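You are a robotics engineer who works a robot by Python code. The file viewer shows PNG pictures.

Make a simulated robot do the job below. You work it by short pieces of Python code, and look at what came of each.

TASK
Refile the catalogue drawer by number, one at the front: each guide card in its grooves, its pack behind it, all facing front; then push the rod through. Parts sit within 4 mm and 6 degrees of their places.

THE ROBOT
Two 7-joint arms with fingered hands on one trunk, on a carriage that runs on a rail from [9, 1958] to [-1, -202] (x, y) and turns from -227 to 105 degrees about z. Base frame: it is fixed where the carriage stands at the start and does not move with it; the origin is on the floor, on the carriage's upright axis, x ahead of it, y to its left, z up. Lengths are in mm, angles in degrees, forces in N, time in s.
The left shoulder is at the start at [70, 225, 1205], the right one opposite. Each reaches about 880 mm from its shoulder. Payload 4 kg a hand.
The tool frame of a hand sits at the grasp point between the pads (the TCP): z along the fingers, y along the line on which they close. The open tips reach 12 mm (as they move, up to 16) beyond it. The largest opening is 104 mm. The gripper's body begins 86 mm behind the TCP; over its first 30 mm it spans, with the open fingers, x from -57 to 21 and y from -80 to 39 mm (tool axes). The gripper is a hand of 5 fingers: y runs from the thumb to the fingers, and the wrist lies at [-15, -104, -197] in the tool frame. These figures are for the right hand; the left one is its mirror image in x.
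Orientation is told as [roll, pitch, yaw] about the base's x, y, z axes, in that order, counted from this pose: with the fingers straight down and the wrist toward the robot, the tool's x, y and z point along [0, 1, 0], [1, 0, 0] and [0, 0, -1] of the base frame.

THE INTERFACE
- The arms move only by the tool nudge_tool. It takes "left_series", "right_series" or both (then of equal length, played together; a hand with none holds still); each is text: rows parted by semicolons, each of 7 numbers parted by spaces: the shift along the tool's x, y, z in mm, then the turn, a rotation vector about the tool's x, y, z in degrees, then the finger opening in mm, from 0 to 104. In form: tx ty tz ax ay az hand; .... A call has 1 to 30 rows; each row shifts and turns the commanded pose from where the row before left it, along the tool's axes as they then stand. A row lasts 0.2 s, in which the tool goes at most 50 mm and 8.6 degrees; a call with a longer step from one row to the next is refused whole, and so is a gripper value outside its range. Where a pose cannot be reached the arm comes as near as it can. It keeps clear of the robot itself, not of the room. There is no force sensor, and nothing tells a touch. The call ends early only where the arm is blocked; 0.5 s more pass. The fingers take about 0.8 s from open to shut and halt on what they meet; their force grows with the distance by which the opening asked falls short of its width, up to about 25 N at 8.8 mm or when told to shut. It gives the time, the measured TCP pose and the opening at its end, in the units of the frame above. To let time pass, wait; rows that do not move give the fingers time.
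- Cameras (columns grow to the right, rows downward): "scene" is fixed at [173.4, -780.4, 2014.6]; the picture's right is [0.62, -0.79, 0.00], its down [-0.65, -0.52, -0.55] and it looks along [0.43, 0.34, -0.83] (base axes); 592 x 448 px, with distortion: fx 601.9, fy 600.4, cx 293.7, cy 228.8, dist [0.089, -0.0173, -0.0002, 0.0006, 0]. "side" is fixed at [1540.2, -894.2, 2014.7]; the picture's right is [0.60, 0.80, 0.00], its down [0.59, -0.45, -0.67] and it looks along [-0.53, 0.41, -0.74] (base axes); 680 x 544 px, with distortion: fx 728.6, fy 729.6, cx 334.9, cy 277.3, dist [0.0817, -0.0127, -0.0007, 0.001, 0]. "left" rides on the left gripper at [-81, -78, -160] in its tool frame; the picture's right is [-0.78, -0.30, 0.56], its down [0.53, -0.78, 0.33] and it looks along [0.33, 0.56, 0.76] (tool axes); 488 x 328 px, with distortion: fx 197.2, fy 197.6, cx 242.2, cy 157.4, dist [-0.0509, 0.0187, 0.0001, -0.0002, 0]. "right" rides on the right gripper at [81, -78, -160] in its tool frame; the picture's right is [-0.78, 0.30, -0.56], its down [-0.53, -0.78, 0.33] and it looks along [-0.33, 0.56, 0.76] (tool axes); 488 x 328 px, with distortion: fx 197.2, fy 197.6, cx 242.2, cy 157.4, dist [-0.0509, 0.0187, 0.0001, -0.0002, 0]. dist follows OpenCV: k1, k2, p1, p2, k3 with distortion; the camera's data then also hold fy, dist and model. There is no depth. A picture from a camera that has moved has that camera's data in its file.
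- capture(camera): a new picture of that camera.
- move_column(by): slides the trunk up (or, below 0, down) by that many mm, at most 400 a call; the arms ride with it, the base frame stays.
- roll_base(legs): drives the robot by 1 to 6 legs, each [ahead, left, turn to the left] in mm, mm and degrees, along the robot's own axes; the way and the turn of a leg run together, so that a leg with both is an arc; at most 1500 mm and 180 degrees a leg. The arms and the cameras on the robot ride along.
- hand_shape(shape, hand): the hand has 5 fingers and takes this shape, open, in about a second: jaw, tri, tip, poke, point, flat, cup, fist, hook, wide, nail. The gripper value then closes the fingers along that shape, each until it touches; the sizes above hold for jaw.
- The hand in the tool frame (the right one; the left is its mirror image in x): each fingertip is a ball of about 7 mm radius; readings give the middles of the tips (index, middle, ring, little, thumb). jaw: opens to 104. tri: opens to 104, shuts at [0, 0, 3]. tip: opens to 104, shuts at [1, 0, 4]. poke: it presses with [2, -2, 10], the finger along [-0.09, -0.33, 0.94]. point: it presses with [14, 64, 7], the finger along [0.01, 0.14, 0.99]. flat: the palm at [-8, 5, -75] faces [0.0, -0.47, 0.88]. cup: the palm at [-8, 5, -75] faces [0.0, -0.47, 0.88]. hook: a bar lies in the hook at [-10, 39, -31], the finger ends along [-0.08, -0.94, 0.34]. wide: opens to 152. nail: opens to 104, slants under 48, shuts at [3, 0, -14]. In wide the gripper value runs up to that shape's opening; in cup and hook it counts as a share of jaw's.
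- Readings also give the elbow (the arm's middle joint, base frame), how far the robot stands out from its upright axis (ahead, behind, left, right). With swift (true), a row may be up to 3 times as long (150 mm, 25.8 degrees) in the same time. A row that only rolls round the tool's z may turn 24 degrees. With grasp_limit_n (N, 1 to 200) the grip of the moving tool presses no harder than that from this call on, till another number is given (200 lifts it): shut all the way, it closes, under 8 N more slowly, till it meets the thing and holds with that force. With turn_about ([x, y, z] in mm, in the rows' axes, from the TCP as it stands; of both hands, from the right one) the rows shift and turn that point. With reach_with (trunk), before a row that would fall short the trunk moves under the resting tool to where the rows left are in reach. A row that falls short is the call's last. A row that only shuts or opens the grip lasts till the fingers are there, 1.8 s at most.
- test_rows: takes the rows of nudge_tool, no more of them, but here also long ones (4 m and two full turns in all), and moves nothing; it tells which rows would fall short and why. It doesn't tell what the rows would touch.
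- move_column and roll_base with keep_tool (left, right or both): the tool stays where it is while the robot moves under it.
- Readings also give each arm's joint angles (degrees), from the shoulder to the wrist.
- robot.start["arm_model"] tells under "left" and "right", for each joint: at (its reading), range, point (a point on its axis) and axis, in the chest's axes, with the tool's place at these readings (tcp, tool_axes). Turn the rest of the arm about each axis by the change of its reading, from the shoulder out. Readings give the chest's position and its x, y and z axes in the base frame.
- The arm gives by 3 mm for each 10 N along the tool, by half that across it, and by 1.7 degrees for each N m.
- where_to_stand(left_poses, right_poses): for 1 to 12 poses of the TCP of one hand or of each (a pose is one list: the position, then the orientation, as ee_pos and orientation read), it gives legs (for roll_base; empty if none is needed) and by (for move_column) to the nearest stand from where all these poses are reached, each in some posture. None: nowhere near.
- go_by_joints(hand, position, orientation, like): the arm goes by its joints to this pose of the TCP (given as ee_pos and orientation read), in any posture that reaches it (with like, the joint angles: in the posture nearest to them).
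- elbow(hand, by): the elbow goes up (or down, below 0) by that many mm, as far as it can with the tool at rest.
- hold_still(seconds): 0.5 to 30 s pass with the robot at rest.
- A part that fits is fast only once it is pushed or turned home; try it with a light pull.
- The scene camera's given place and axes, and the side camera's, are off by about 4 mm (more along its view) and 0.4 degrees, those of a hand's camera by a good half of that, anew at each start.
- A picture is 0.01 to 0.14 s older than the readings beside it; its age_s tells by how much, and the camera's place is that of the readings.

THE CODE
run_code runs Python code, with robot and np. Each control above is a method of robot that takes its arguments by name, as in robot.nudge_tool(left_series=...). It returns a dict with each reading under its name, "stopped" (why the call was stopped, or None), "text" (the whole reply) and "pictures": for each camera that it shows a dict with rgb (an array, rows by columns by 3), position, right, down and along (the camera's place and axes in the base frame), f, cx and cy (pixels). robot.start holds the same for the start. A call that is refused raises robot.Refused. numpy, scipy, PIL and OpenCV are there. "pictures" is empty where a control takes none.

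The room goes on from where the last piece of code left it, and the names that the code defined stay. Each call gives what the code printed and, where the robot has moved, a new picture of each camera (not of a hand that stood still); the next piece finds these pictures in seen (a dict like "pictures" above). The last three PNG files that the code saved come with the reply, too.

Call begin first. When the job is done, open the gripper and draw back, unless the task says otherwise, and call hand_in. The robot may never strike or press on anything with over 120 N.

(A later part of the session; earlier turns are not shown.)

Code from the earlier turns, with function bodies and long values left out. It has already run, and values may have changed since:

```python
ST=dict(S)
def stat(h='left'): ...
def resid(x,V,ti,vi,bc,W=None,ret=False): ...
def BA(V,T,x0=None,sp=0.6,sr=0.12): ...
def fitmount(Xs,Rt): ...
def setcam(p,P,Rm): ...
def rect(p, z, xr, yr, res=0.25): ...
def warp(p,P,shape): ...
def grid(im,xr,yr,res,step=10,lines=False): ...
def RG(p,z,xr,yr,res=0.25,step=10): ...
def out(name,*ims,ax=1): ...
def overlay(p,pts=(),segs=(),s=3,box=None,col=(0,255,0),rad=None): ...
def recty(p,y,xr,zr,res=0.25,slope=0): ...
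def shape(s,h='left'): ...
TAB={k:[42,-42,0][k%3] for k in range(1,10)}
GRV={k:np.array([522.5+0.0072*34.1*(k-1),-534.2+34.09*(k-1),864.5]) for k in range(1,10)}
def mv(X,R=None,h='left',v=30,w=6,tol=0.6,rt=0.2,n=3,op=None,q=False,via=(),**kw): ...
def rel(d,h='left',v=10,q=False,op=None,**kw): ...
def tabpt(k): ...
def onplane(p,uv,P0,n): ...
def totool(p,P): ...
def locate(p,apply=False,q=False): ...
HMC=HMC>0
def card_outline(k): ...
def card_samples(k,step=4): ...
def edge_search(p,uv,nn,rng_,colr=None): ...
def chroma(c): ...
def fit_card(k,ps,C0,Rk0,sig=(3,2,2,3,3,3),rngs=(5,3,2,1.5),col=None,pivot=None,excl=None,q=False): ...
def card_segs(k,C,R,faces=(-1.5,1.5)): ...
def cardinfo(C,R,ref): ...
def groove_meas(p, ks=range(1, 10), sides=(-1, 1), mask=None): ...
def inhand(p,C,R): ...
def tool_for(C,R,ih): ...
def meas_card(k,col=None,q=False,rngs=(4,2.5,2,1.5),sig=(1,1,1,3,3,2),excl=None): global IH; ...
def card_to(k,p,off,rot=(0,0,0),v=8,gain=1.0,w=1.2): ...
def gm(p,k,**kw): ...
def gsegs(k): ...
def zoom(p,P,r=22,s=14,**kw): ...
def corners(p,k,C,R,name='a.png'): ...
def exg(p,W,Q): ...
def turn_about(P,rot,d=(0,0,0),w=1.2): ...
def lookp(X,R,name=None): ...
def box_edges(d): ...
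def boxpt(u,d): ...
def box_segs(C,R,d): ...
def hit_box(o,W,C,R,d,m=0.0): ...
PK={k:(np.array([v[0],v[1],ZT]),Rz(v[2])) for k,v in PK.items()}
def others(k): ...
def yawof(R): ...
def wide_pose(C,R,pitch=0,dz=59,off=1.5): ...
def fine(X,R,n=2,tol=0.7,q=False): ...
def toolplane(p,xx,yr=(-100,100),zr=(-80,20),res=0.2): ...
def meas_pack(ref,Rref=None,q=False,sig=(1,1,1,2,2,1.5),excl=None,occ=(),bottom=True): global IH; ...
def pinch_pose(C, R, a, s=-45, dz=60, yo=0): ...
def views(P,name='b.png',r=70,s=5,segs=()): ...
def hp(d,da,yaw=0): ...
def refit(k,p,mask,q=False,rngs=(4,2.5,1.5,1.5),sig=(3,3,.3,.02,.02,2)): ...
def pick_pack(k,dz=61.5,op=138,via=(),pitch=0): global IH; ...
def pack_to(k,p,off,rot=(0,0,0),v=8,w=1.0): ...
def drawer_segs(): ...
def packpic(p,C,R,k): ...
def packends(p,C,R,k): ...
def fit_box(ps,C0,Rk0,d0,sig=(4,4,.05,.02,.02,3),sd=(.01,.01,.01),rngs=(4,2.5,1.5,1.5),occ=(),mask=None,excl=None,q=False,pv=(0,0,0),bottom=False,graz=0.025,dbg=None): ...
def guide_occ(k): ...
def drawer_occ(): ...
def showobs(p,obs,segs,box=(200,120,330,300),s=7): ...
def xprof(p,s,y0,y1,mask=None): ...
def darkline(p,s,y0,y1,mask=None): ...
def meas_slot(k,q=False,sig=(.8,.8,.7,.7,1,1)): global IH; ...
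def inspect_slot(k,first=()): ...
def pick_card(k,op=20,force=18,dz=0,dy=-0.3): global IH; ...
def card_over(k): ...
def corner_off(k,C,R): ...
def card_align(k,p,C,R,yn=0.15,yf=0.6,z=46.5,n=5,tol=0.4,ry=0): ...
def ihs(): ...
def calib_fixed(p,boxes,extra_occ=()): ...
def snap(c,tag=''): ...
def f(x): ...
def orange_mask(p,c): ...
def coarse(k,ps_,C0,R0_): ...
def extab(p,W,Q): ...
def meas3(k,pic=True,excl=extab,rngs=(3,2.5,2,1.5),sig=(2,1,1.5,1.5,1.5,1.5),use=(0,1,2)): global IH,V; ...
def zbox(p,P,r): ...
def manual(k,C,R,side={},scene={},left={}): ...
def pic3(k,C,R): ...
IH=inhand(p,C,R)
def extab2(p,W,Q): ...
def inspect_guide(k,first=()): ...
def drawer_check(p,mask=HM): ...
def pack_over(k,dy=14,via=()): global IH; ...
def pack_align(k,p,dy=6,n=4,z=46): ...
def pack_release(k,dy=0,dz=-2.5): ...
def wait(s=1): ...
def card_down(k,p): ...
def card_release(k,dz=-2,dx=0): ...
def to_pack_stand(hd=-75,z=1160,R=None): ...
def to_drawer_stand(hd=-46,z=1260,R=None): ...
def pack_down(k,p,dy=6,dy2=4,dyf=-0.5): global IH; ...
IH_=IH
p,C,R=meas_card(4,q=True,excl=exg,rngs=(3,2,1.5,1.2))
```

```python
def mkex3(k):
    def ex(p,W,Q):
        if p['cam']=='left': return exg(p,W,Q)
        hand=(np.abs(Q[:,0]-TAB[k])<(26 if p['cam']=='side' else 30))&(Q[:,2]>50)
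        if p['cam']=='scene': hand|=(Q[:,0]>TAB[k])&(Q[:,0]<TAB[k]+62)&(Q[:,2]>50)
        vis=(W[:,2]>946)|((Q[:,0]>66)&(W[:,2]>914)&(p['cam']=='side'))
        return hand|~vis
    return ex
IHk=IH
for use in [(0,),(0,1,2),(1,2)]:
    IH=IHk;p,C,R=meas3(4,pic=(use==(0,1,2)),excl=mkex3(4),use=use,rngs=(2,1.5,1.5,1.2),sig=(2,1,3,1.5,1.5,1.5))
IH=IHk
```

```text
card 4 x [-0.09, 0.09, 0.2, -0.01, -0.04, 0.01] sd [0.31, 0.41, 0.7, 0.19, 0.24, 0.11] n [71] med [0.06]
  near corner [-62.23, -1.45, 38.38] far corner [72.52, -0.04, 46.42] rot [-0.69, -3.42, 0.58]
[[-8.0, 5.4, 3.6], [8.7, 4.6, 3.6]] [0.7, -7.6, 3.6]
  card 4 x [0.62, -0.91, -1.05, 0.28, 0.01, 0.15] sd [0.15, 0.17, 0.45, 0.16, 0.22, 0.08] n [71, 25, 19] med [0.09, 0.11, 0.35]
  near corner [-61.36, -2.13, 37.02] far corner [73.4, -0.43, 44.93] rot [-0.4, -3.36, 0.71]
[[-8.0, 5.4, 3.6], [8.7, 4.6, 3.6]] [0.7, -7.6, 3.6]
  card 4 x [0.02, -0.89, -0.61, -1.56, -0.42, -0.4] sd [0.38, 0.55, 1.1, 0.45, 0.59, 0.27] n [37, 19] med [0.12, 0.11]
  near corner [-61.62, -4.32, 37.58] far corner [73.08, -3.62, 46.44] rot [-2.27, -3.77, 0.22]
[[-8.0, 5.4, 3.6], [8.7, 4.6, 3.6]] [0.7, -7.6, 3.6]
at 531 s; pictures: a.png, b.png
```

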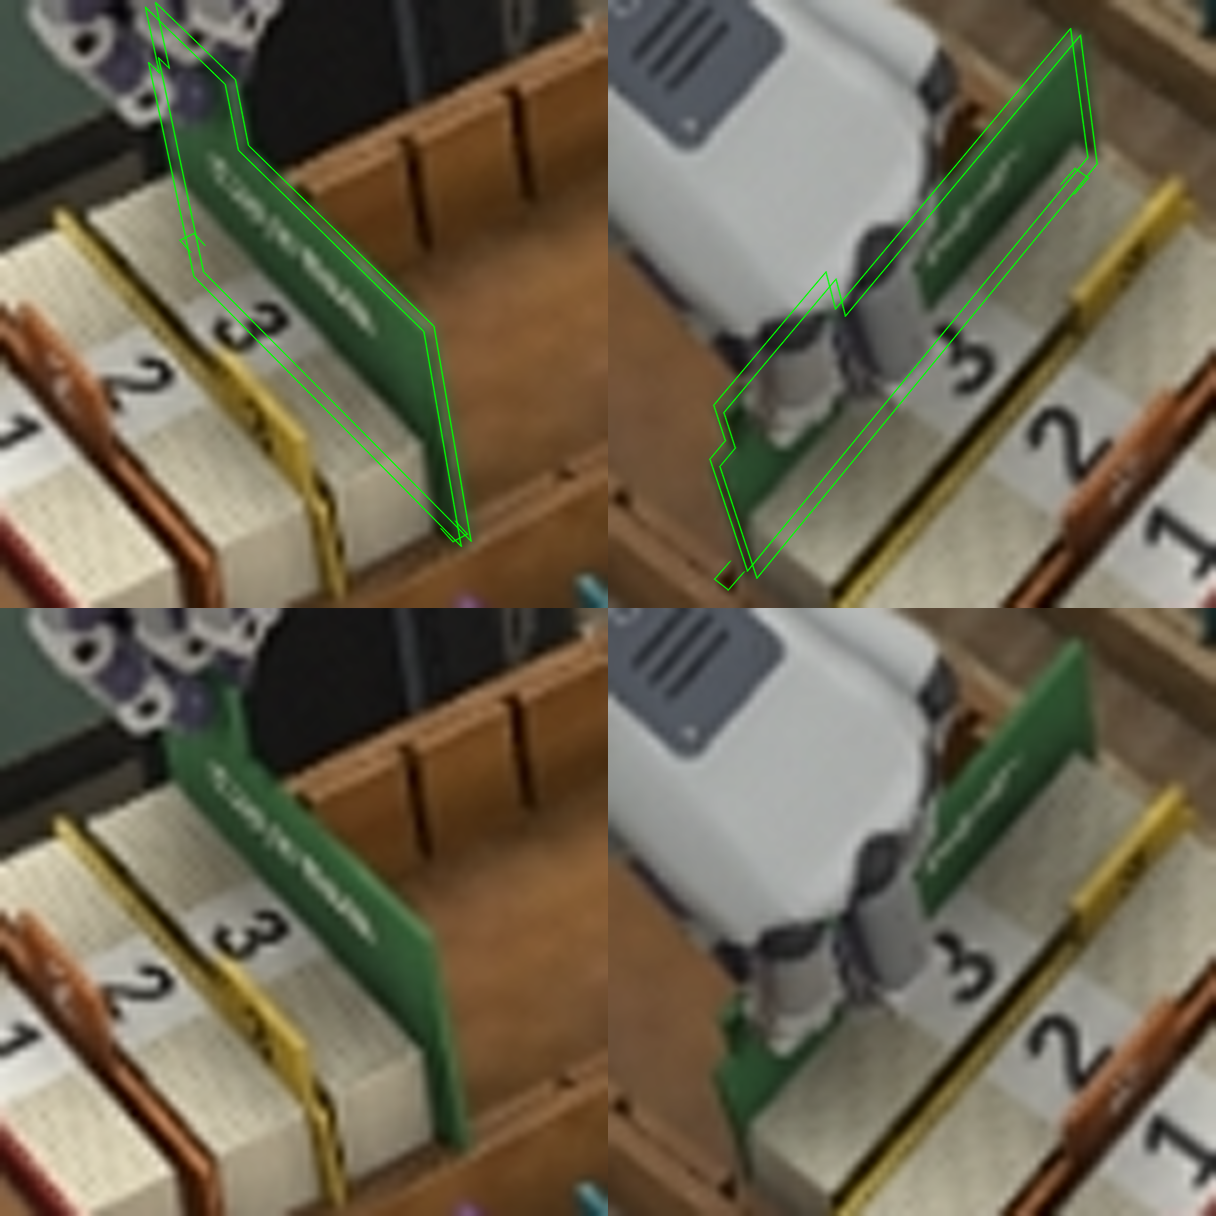

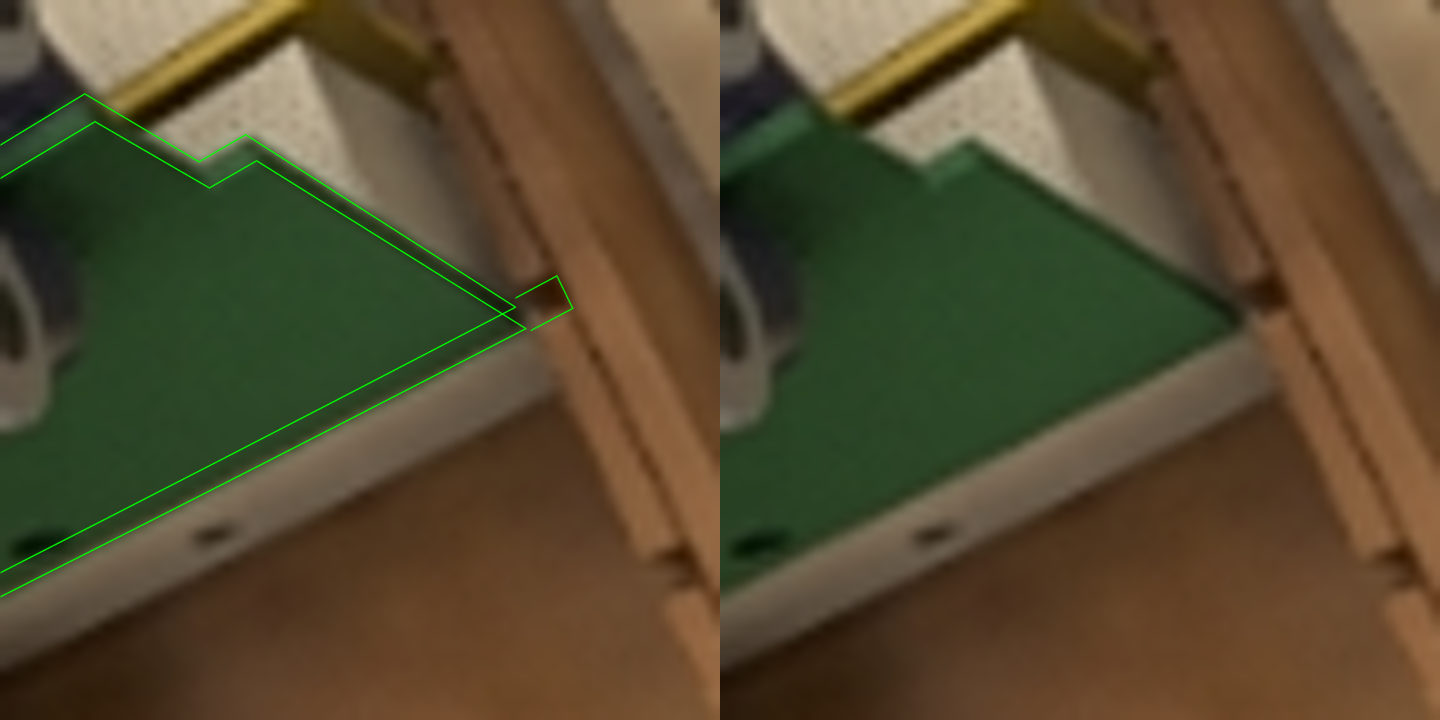

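```python
def card_align(k,p,C,R,yn=0.15,yf=0.6,z=46.5,n=5,tol=0.4,ry=0,xo=0,xtol=0.7):
    for i in range(n):
        card_to(k,p,[xo,(yn+yf)/2,z],rot=(0,ry,np.degrees((yf-yn)/135)),v=3,gain=1 if i<2 else 0.75)
        p,C,R=meas_card(k,q=True,rngs=(2.5,2,1.5,1.2));e=corner_off(k,C,R)
        if abs(e[0,1]-yn)<tol and abs(e[1,1]-yf)<tol and abs(e[:,0].mean()-xo)<xtol: break
    gm(p,k);return p,C,R
rel([0,0.8,11],v=3,q=True);wait(0.8);p,C,R=meas_card(4,q=True)
p,C,R=card_align(4,p,C,R,yn=-0.3,yf=0.0,z=47.5,xo=-1.0,ry=0.4);corners(p,4,C,R)
```

```text
near corner [-66.17, -0.51, 50.55] far corner [68.82, 0.86, 52.14] rot [-0.27, -0.68, 0.58]
  near corner [-68.72, -0.79, 47.42] far corner [66.26, 0.65, 45.95] rot [-0.17, 0.62, 0.61]
  near corner [-67.82, 1.11, 48.28] far corner [67.18, 1.3, 47.96] rot [0.04, 0.14, 0.08]
  near corner [-68.38, -1.49, 48.03] far corner [66.62, -1.31, 47.58] rot [0.1, 0.19, 0.08]
  near corner [-69.23, -0.28, 48.5] far corner [65.76, -0.15, 46.93] rot [-0.2, 0.67, 0.06]
  near corner [-69.4, -0.78, 47.94] far corner [65.59, -0.58, 46.4] rot [-0.16, 0.65, 0.08]
  grooves {(-1, 5): -0.9, (-1, 7): -0.4, (1, 4): 0.4, (1, 5): -0.95, (1, 6): -0.8}
at 542 s; pictures: scene, left, side, a.png
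```

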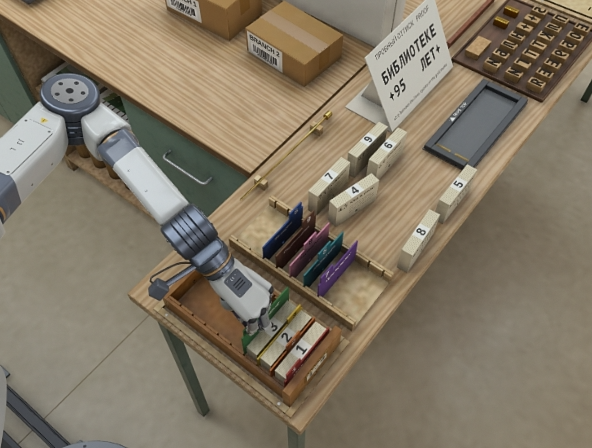

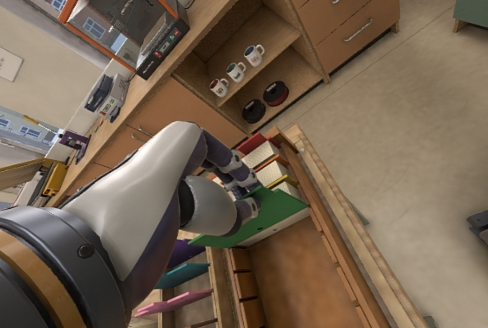

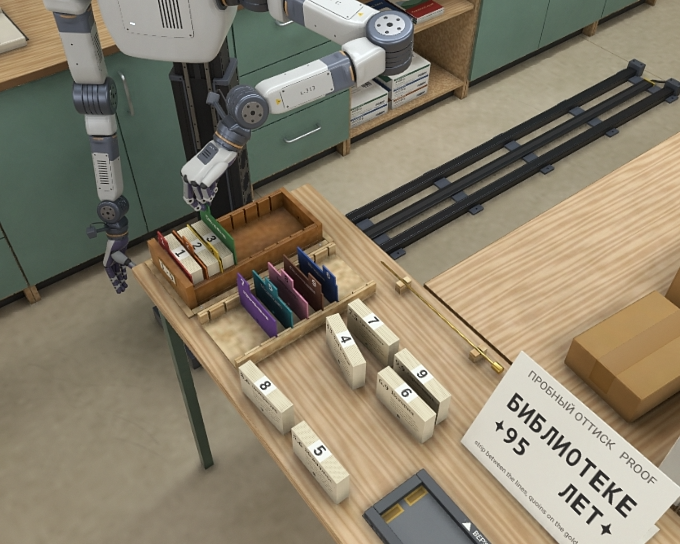

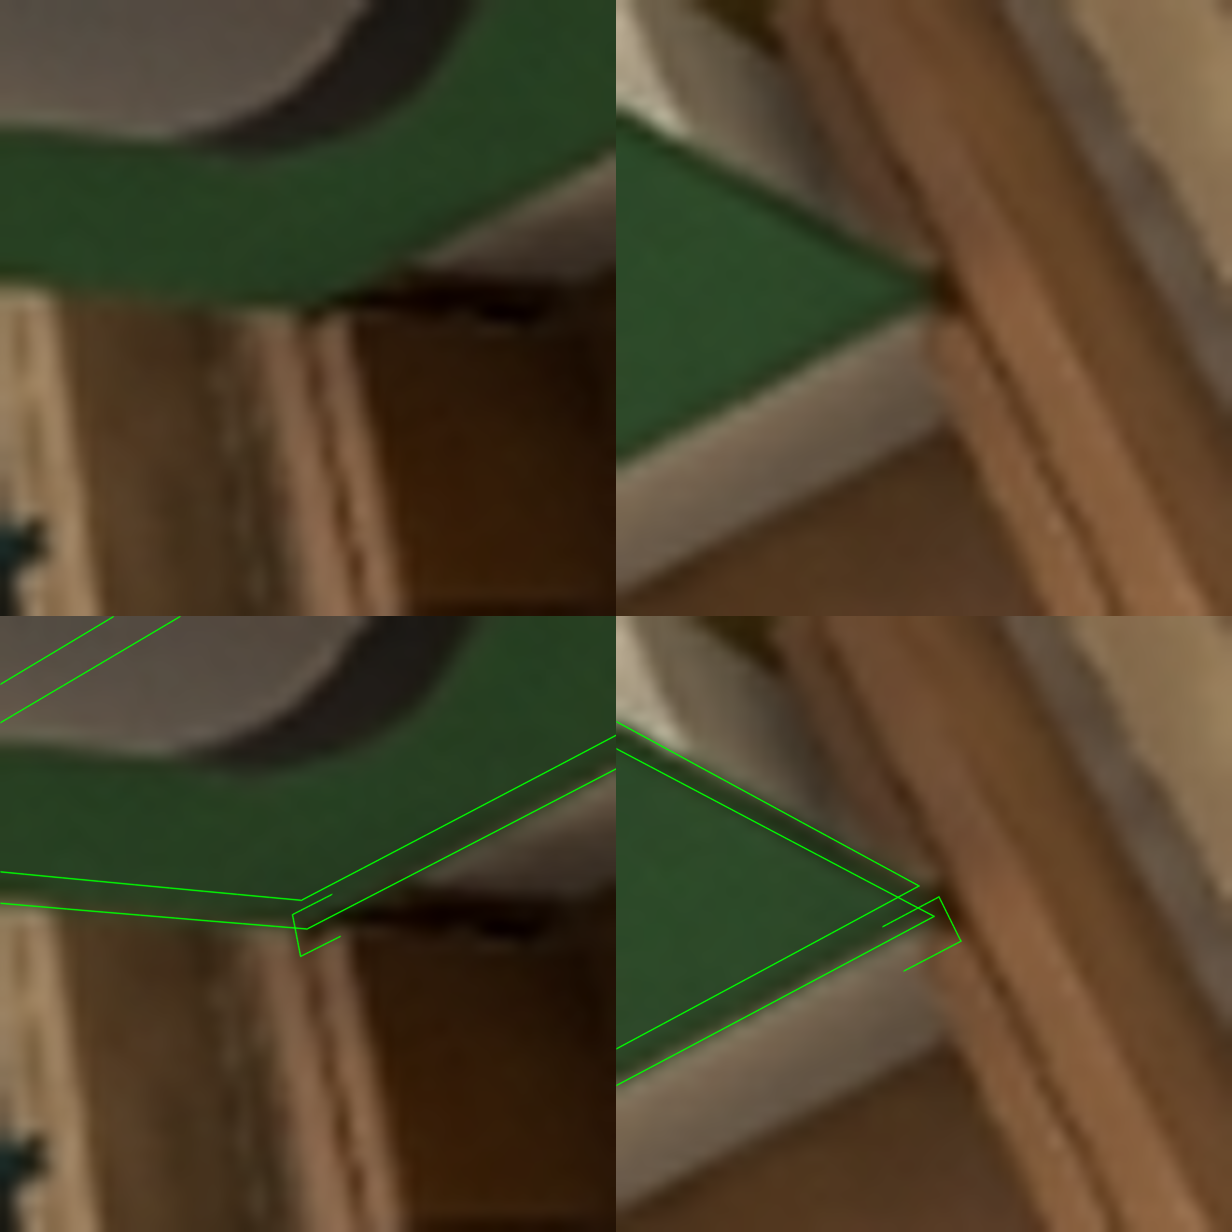

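```python
rel([0.6,0.1,-3],v=2,q=True);wait(0.9);p,C,R=meas_card(4,q=True,excl=exg,rngs=(2.5,2,1.5,1.2));print(IH[0]);corners(p,4,C,R)
```

```text
near corner [-70.58, -1.21, 45.33] far corner [64.31, 0.16, 40.09] rot [-0.56, 2.22, 0.6]
[34.8 -8.4 93.2]
at 543 s; pictures: scene, side, a.png
```

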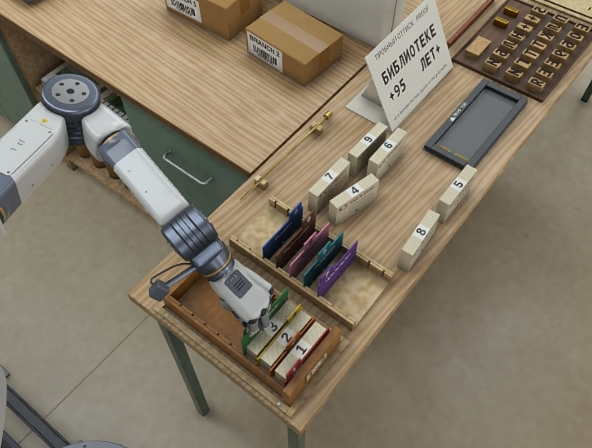

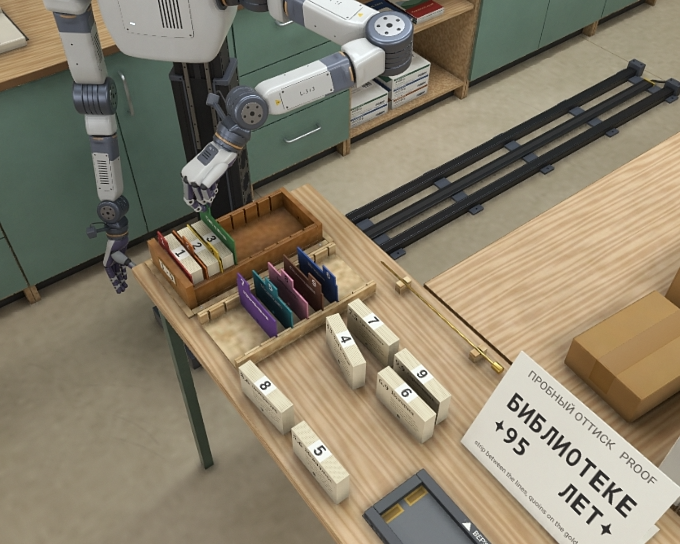

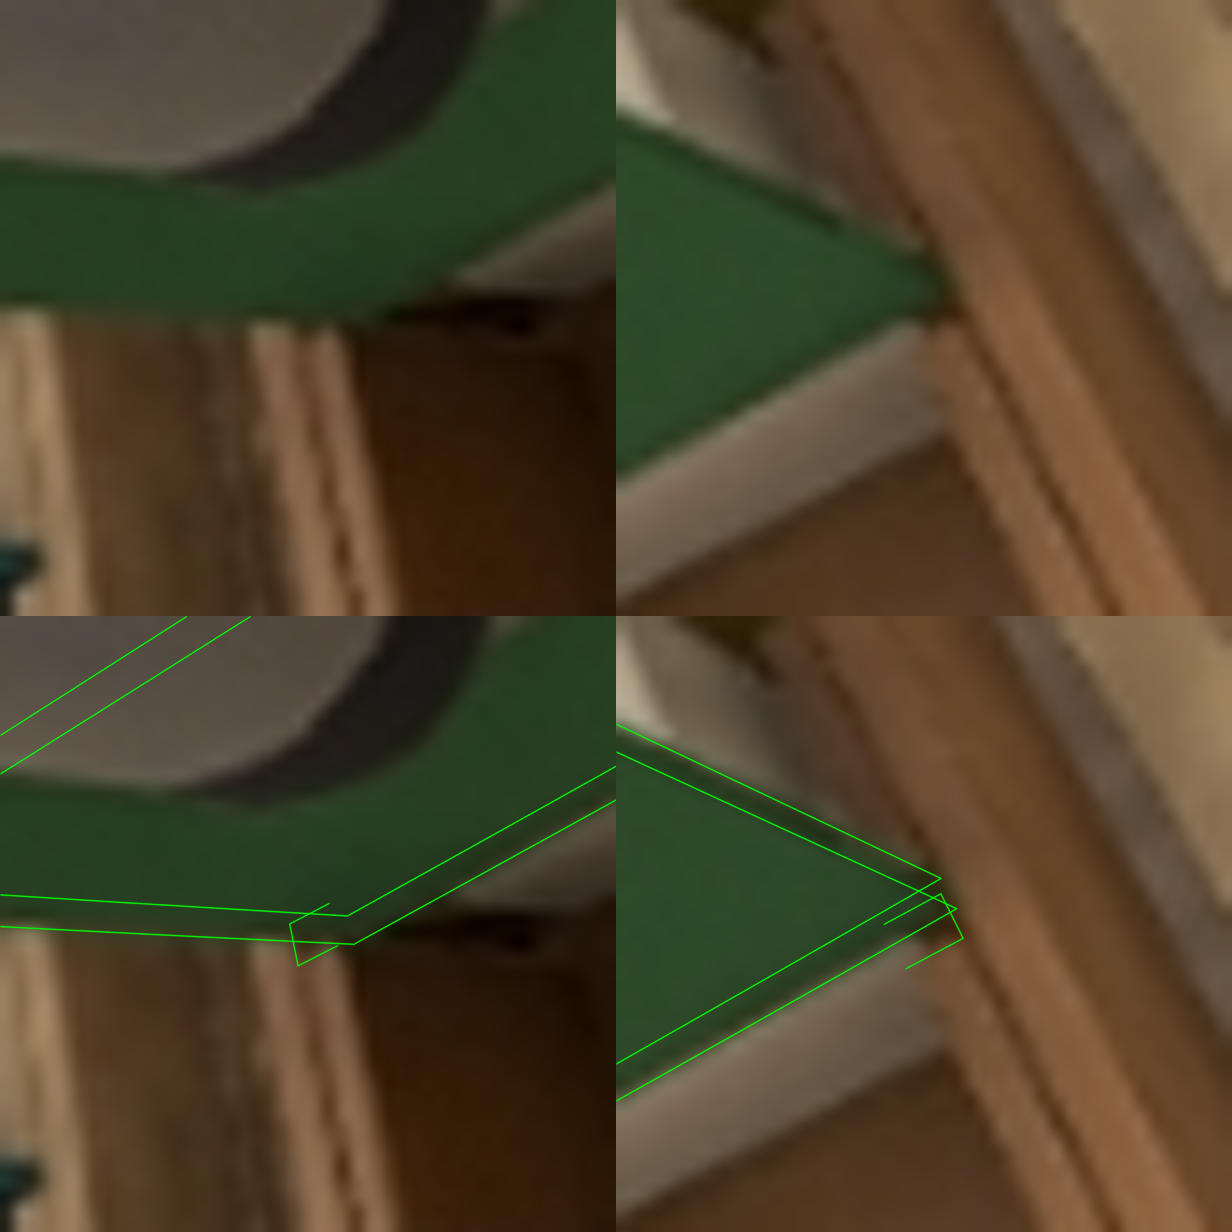

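```python
rel([3.0,0.5,0.2],v=1.5,q=True);wait(0.7);p,C,R=meas_card(4,q=True,excl=exg,rngs=(2.5,2,1.5,1.2));print(IH[0]);corners(p,4,C,R)
```

```text
near corner [-68.83, -0.51, 45.48] far corner [66.04, -0.14, 39.75] rot [-0.51, 2.43, 0.17]
[34.6 -8.3 93.4]
at 545 s; pictures: scene, side, a.png
```

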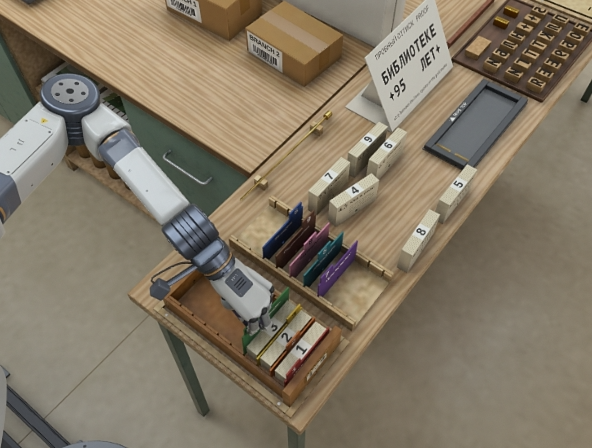

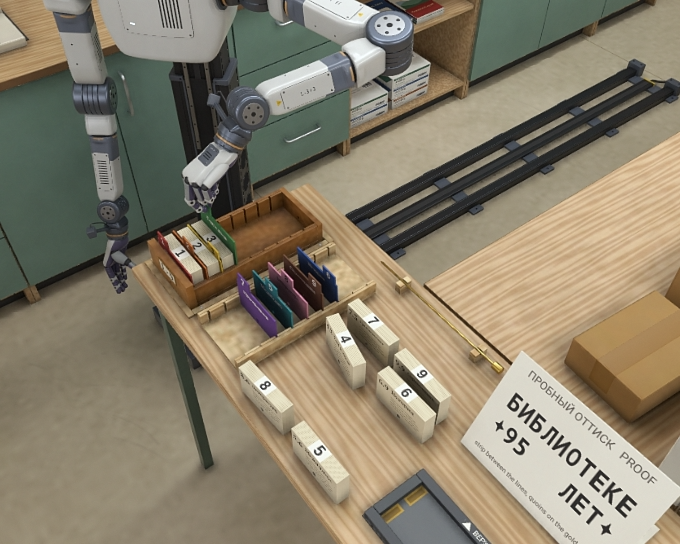

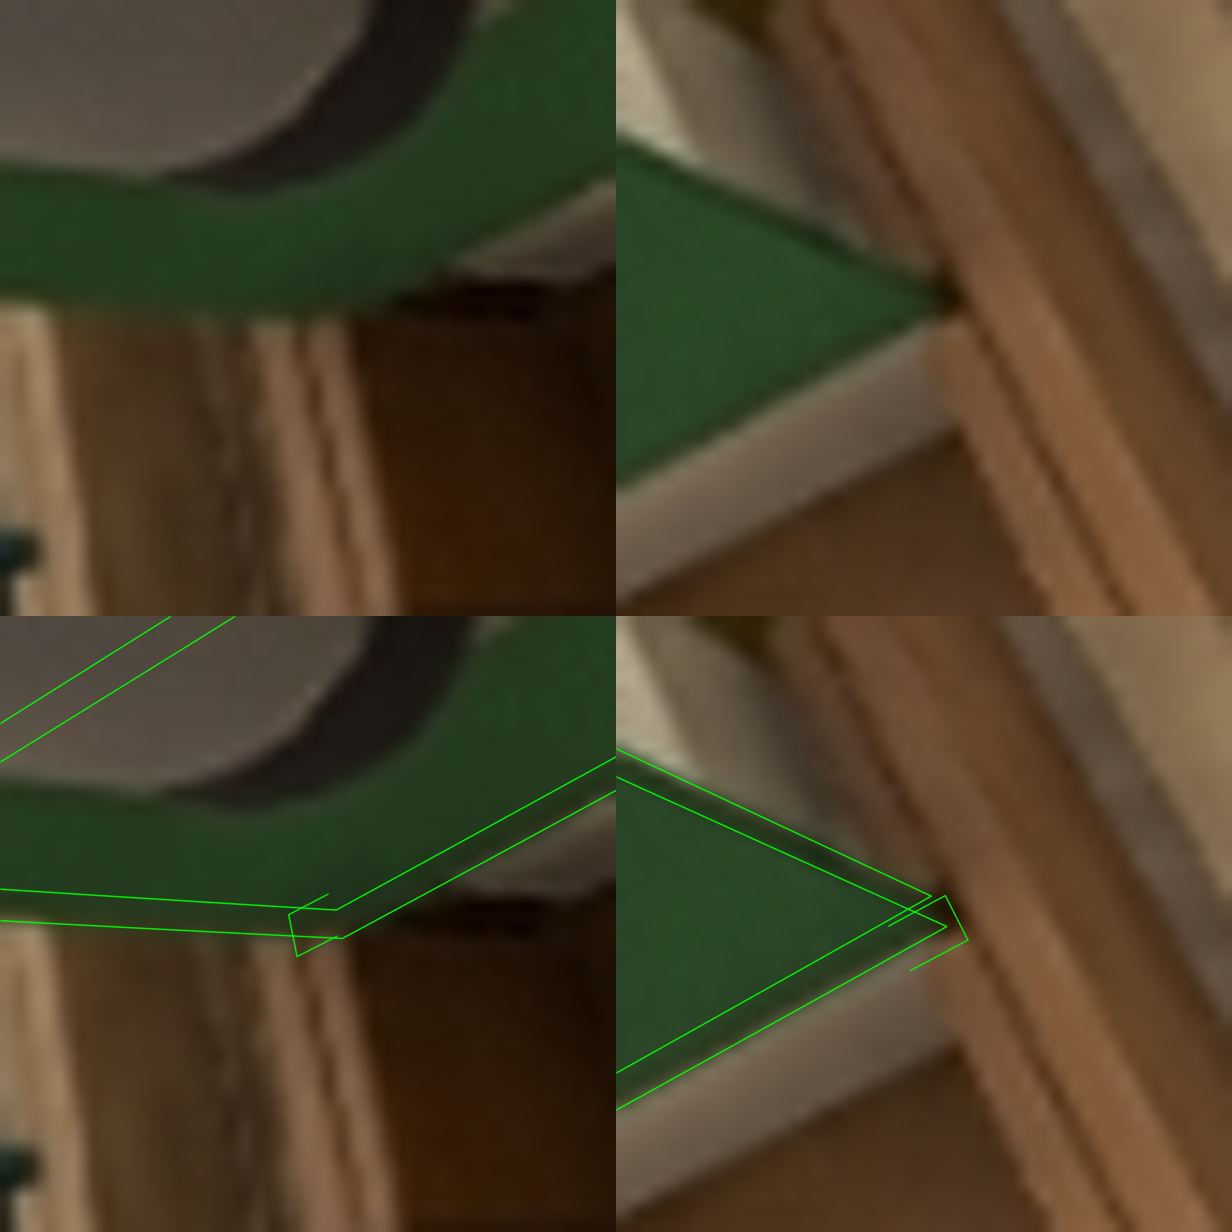

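```python
P=C+R@np.array([67.5,0,0]);turn_about(P,[0,-2.0,0],d=(1.0,0,-0.5),w=0.8)
p,C,R=meas_card(4,q=True,excl=exg,rngs=(2.5,2,1.5,1.2));print(IH[0]);corners(p,4,C,R)
```

```text
near corner [-68.98, -0.77, 40.34] far corner [65.99, -0.34, 37.71] rot [-0.54, 1.11, 0.19]
[33.9 -8.7 93.6]
at 546 s; pictures: scene, left, side, a.png
```

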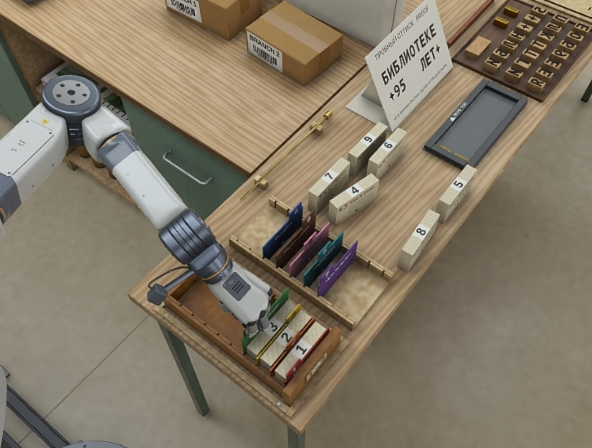

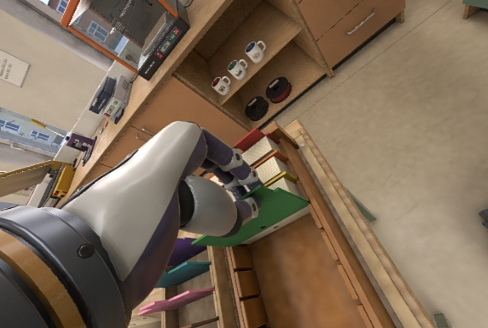

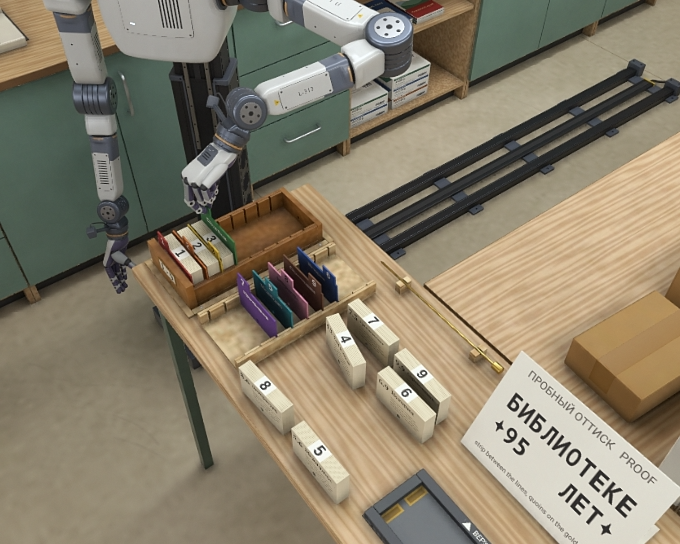

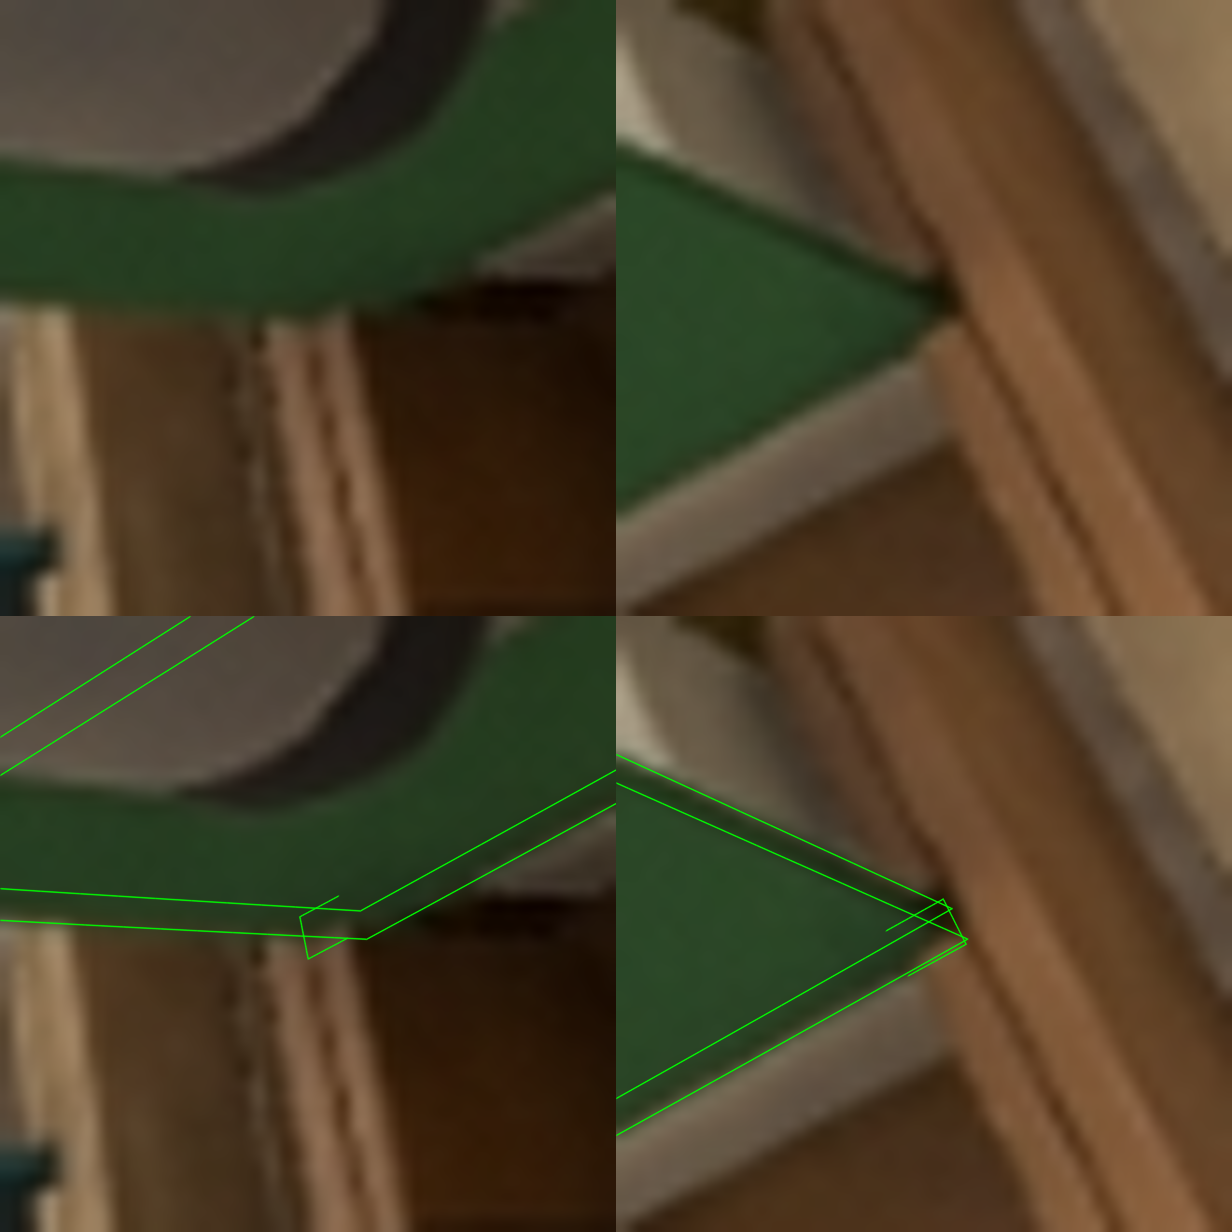

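```python
def card_down(k,p,xo=0,yo=0,zf=2):
    card_to(k,p,[xo,yo,18],v=4,w=0.8);p,C,R=meas_card(k,q=True,excl=exg,rngs=(3,2,1.5,1.2));e=corner_off(k,C,R)
    if e[:,2].max()>23: raise RuntimeError('stuck')
    print(IH[0]);card_to(k,p,[xo,yo,zf],v=4,w=0.8);p,C,R=meas_card(k,q=True,excl=exg,rngs=(3,2,1.5,1.2));print(IH[0],ST['left_fingertips'])
    out('a.png',overlay(p,segs=card_segs(k,C,R),s=5,box=(150,100,400,300)));return p,C,R
p,C,R=card_down(4,p,xo=-0.6,yo=-0.4,zf=2.5)
```

```text
near corner [-69.87, 1.52, 19.05] far corner [65.11, 0.73, 16.78] rot [0.45, 0.96, -0.34]
[32.3 -8.5 93.3]
  near corner [-69.52, 0.56, 4.98] far corner [65.47, 0.42, 3.17] rot [1.08, 0.77, -0.07]
[ 31.5 -10.2  92.6] [[-9.3, 4.7, 4.6], [8.7, 4.6, 3.6], [24.6, -5.2, -66.3], [37.2, -5.1, -71.4], [-0.8, -7.7, 1.5]]
at 551 s; pictures: scene, left, side, a.png
```

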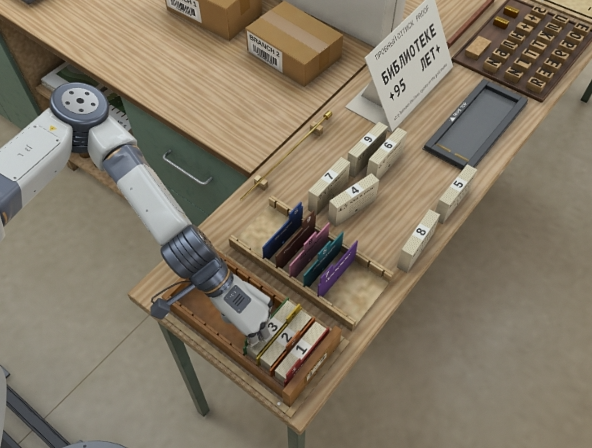

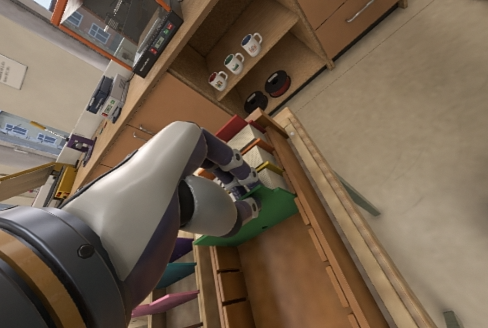

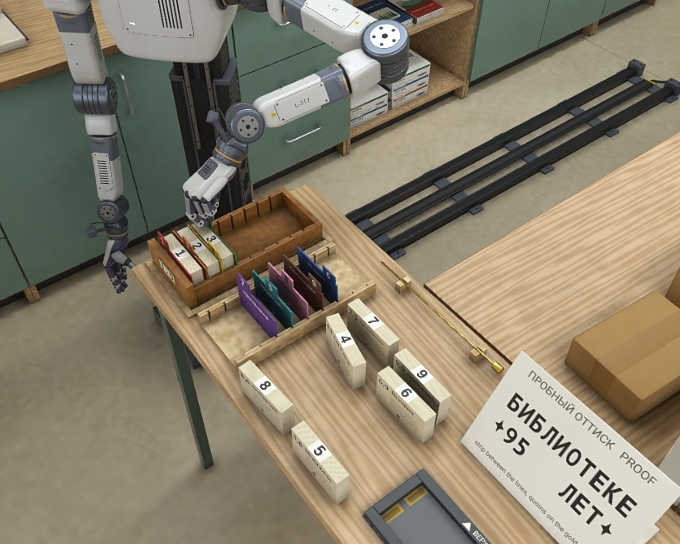

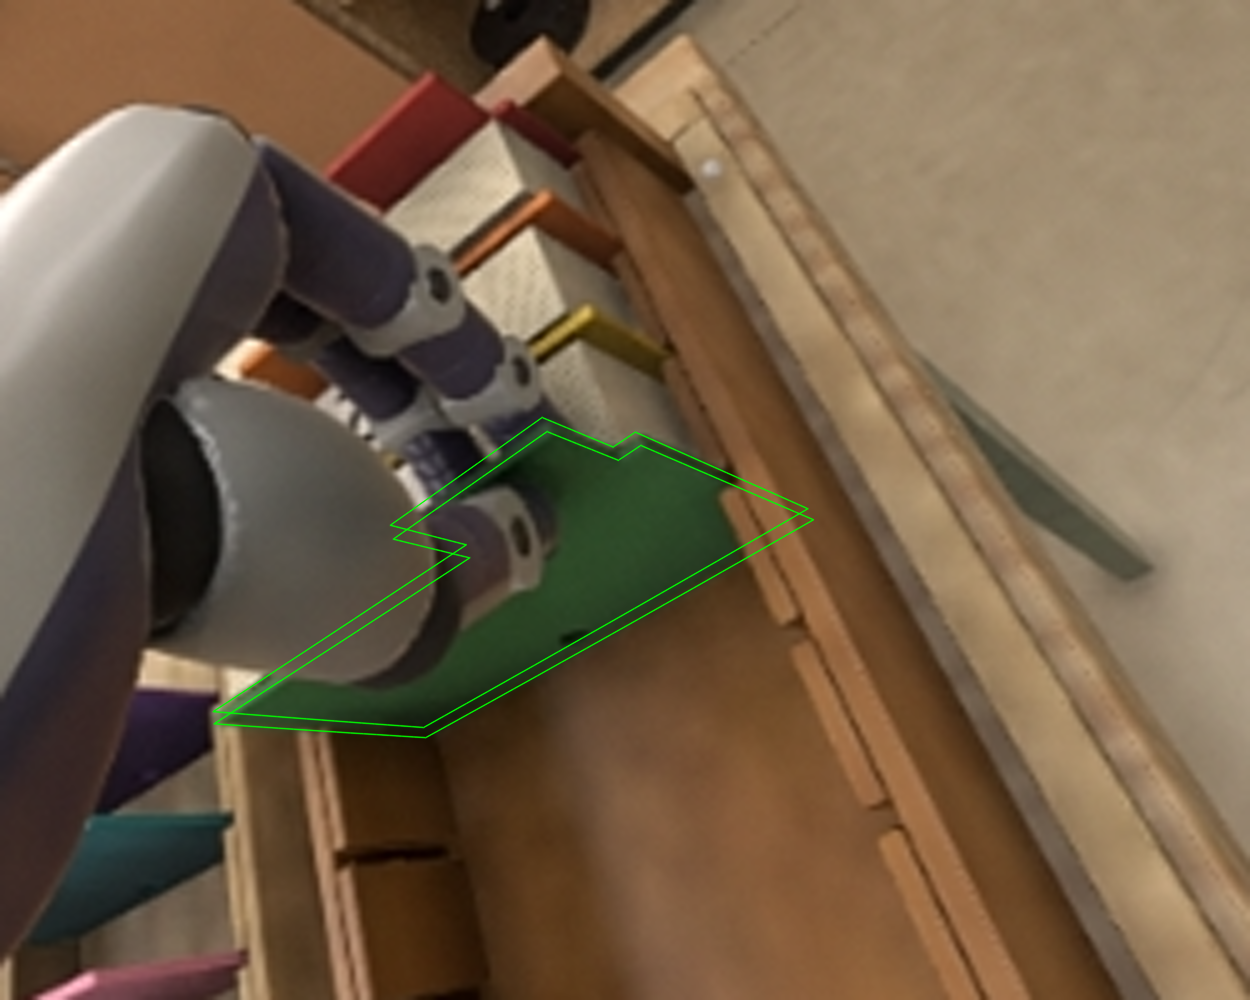

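```python
rel([0.4,0,-3.5],v=2,q=True);wait(0.6);p,C,R=meas_card(4,q=True,excl=exg,rngs=(3,2,1.5,1.2));print(IH[0])
e=corner_off(4,C,R);dx=float(np.clip(-0.6-e[:,0].mean(),-1,1));print(dx)
p=card_release(4,0,dx)
```

```text
near corner [-68.76, 1.53, 4.05] far corner [66.22, 1.09, 2.3] rot [1.33, 0.74, -0.19]
[ 31.5 -10.9  91.9]
0.6704841289787936
opening 16.2
opening 18.8
  loc n=221 near=47 TCP [591.48, -381.5, 1020.87] reading [590.4, -381.8, 1020.4] drot [0.15, 0.02, -0.03] sig [0.13, 0.13, 0.24, 0.01, 0.01, 0.01]
centre [ 523.2 -432.2  864.5]
at 560 s; pictures: scene, left, side, a.png
```

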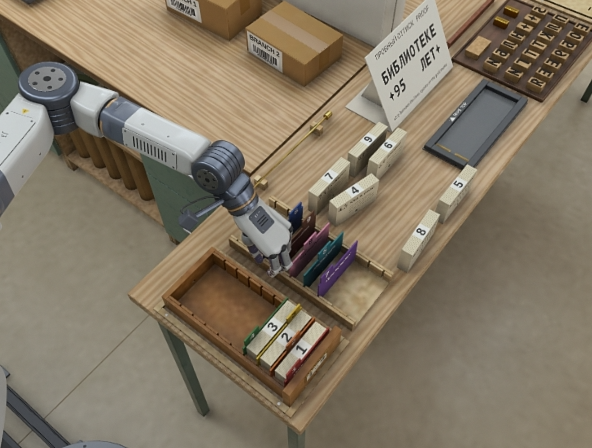

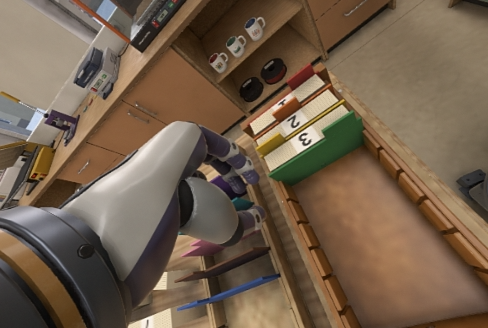

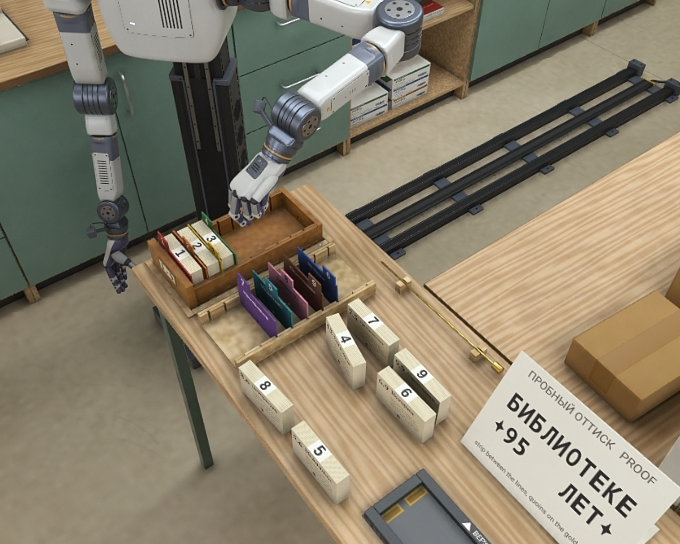

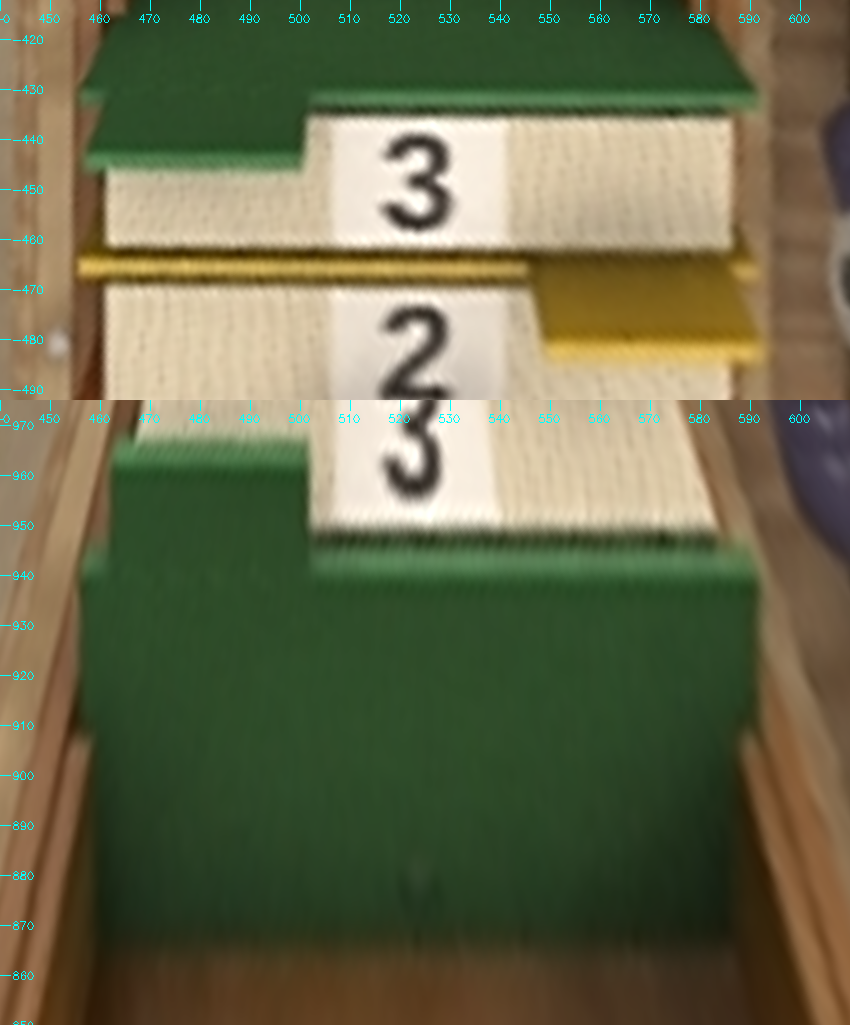

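```python
to_pack_stand()
X,R=wide_pose(*PK[4],dz=61.5)
p,C,R=pick_pack(4,via=[(np.r_[X[:2],1045],R)])
```

```text
[]
left t=568 [ 788.9 -405.3 1053.5] [ 0.5  0.3 -0.9] open 19.1 q [ 95.  98. -95.  92.  54. -77.  73.] elb [ 556. -100. 1259.] base [2.2, -198.5, -75.6] chest z 1259.2
left t=570 [ 789.  -405.6 1053.4] [ 0.5  0.3 -0.9] open 19.1 q [101.  96. -84.  90.  55. -92.  63.] elb [ 557. -112. 1162.] base [2.2, -198.5, -75.6] chest z 1161.2
wide 146.6 [[-6.6, 81.7, -13.8], [11.3, 78.9, -9.8], [27.8, 73.6, -12.3], [45.7, 68.5, -28.1], [1.3, -81.8, -12.8]]
opening 137.7
  approach err [-0.7  0.6  1. ] [ 0.2 -0.1 -0.3]
  approach err [-0.2 -1.7 -0.2] [ 0.1 -0.1  0.3]
  approach err [ 0.7  0.4 -0.3] [-0.1  0.3  0.2]
opening 126.1
  loc n=73 near=1 TCP [895.23, -385.29, 936.38] reading [897.2, -385.6, 936.4] drot [0.09, 0.04, 0.01] sig [0.39, 0.38, 0.43, 0.04, 0.04, 0.04]
  box [ 897.5 -384.3  871.9] rot [0.03, -1.17, -14.22] sd [0.13, 0.15, 0.35, 0.1, 0.17, 0.08] n [99] med [0.14]
  pack off [2.55, 0.74, 12.39] rot [0.17, -1.15, -0.1] IH [ 1.7  2.2 64.5] open 121.0
[[-5.5, 69.1, -2.4], [11.3, 67.8, -1.5], [27.0, 62.5, -1.5], [43.2, 60.8, -21.3], [-0.2, -68.8, -3.0]]
left t=583 [ 897.2 -385.6  936.4] [ -0.2   0.2 -14. ] open 121.0 q [ 86.  93. -92.  64.  70. -55.  40.] elb [ 563. -128. 1161.] base [2.2, -198.5, -75.6] chest z 1160.8
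at 583 s; pictures: scene, right, left, side, a.png
```

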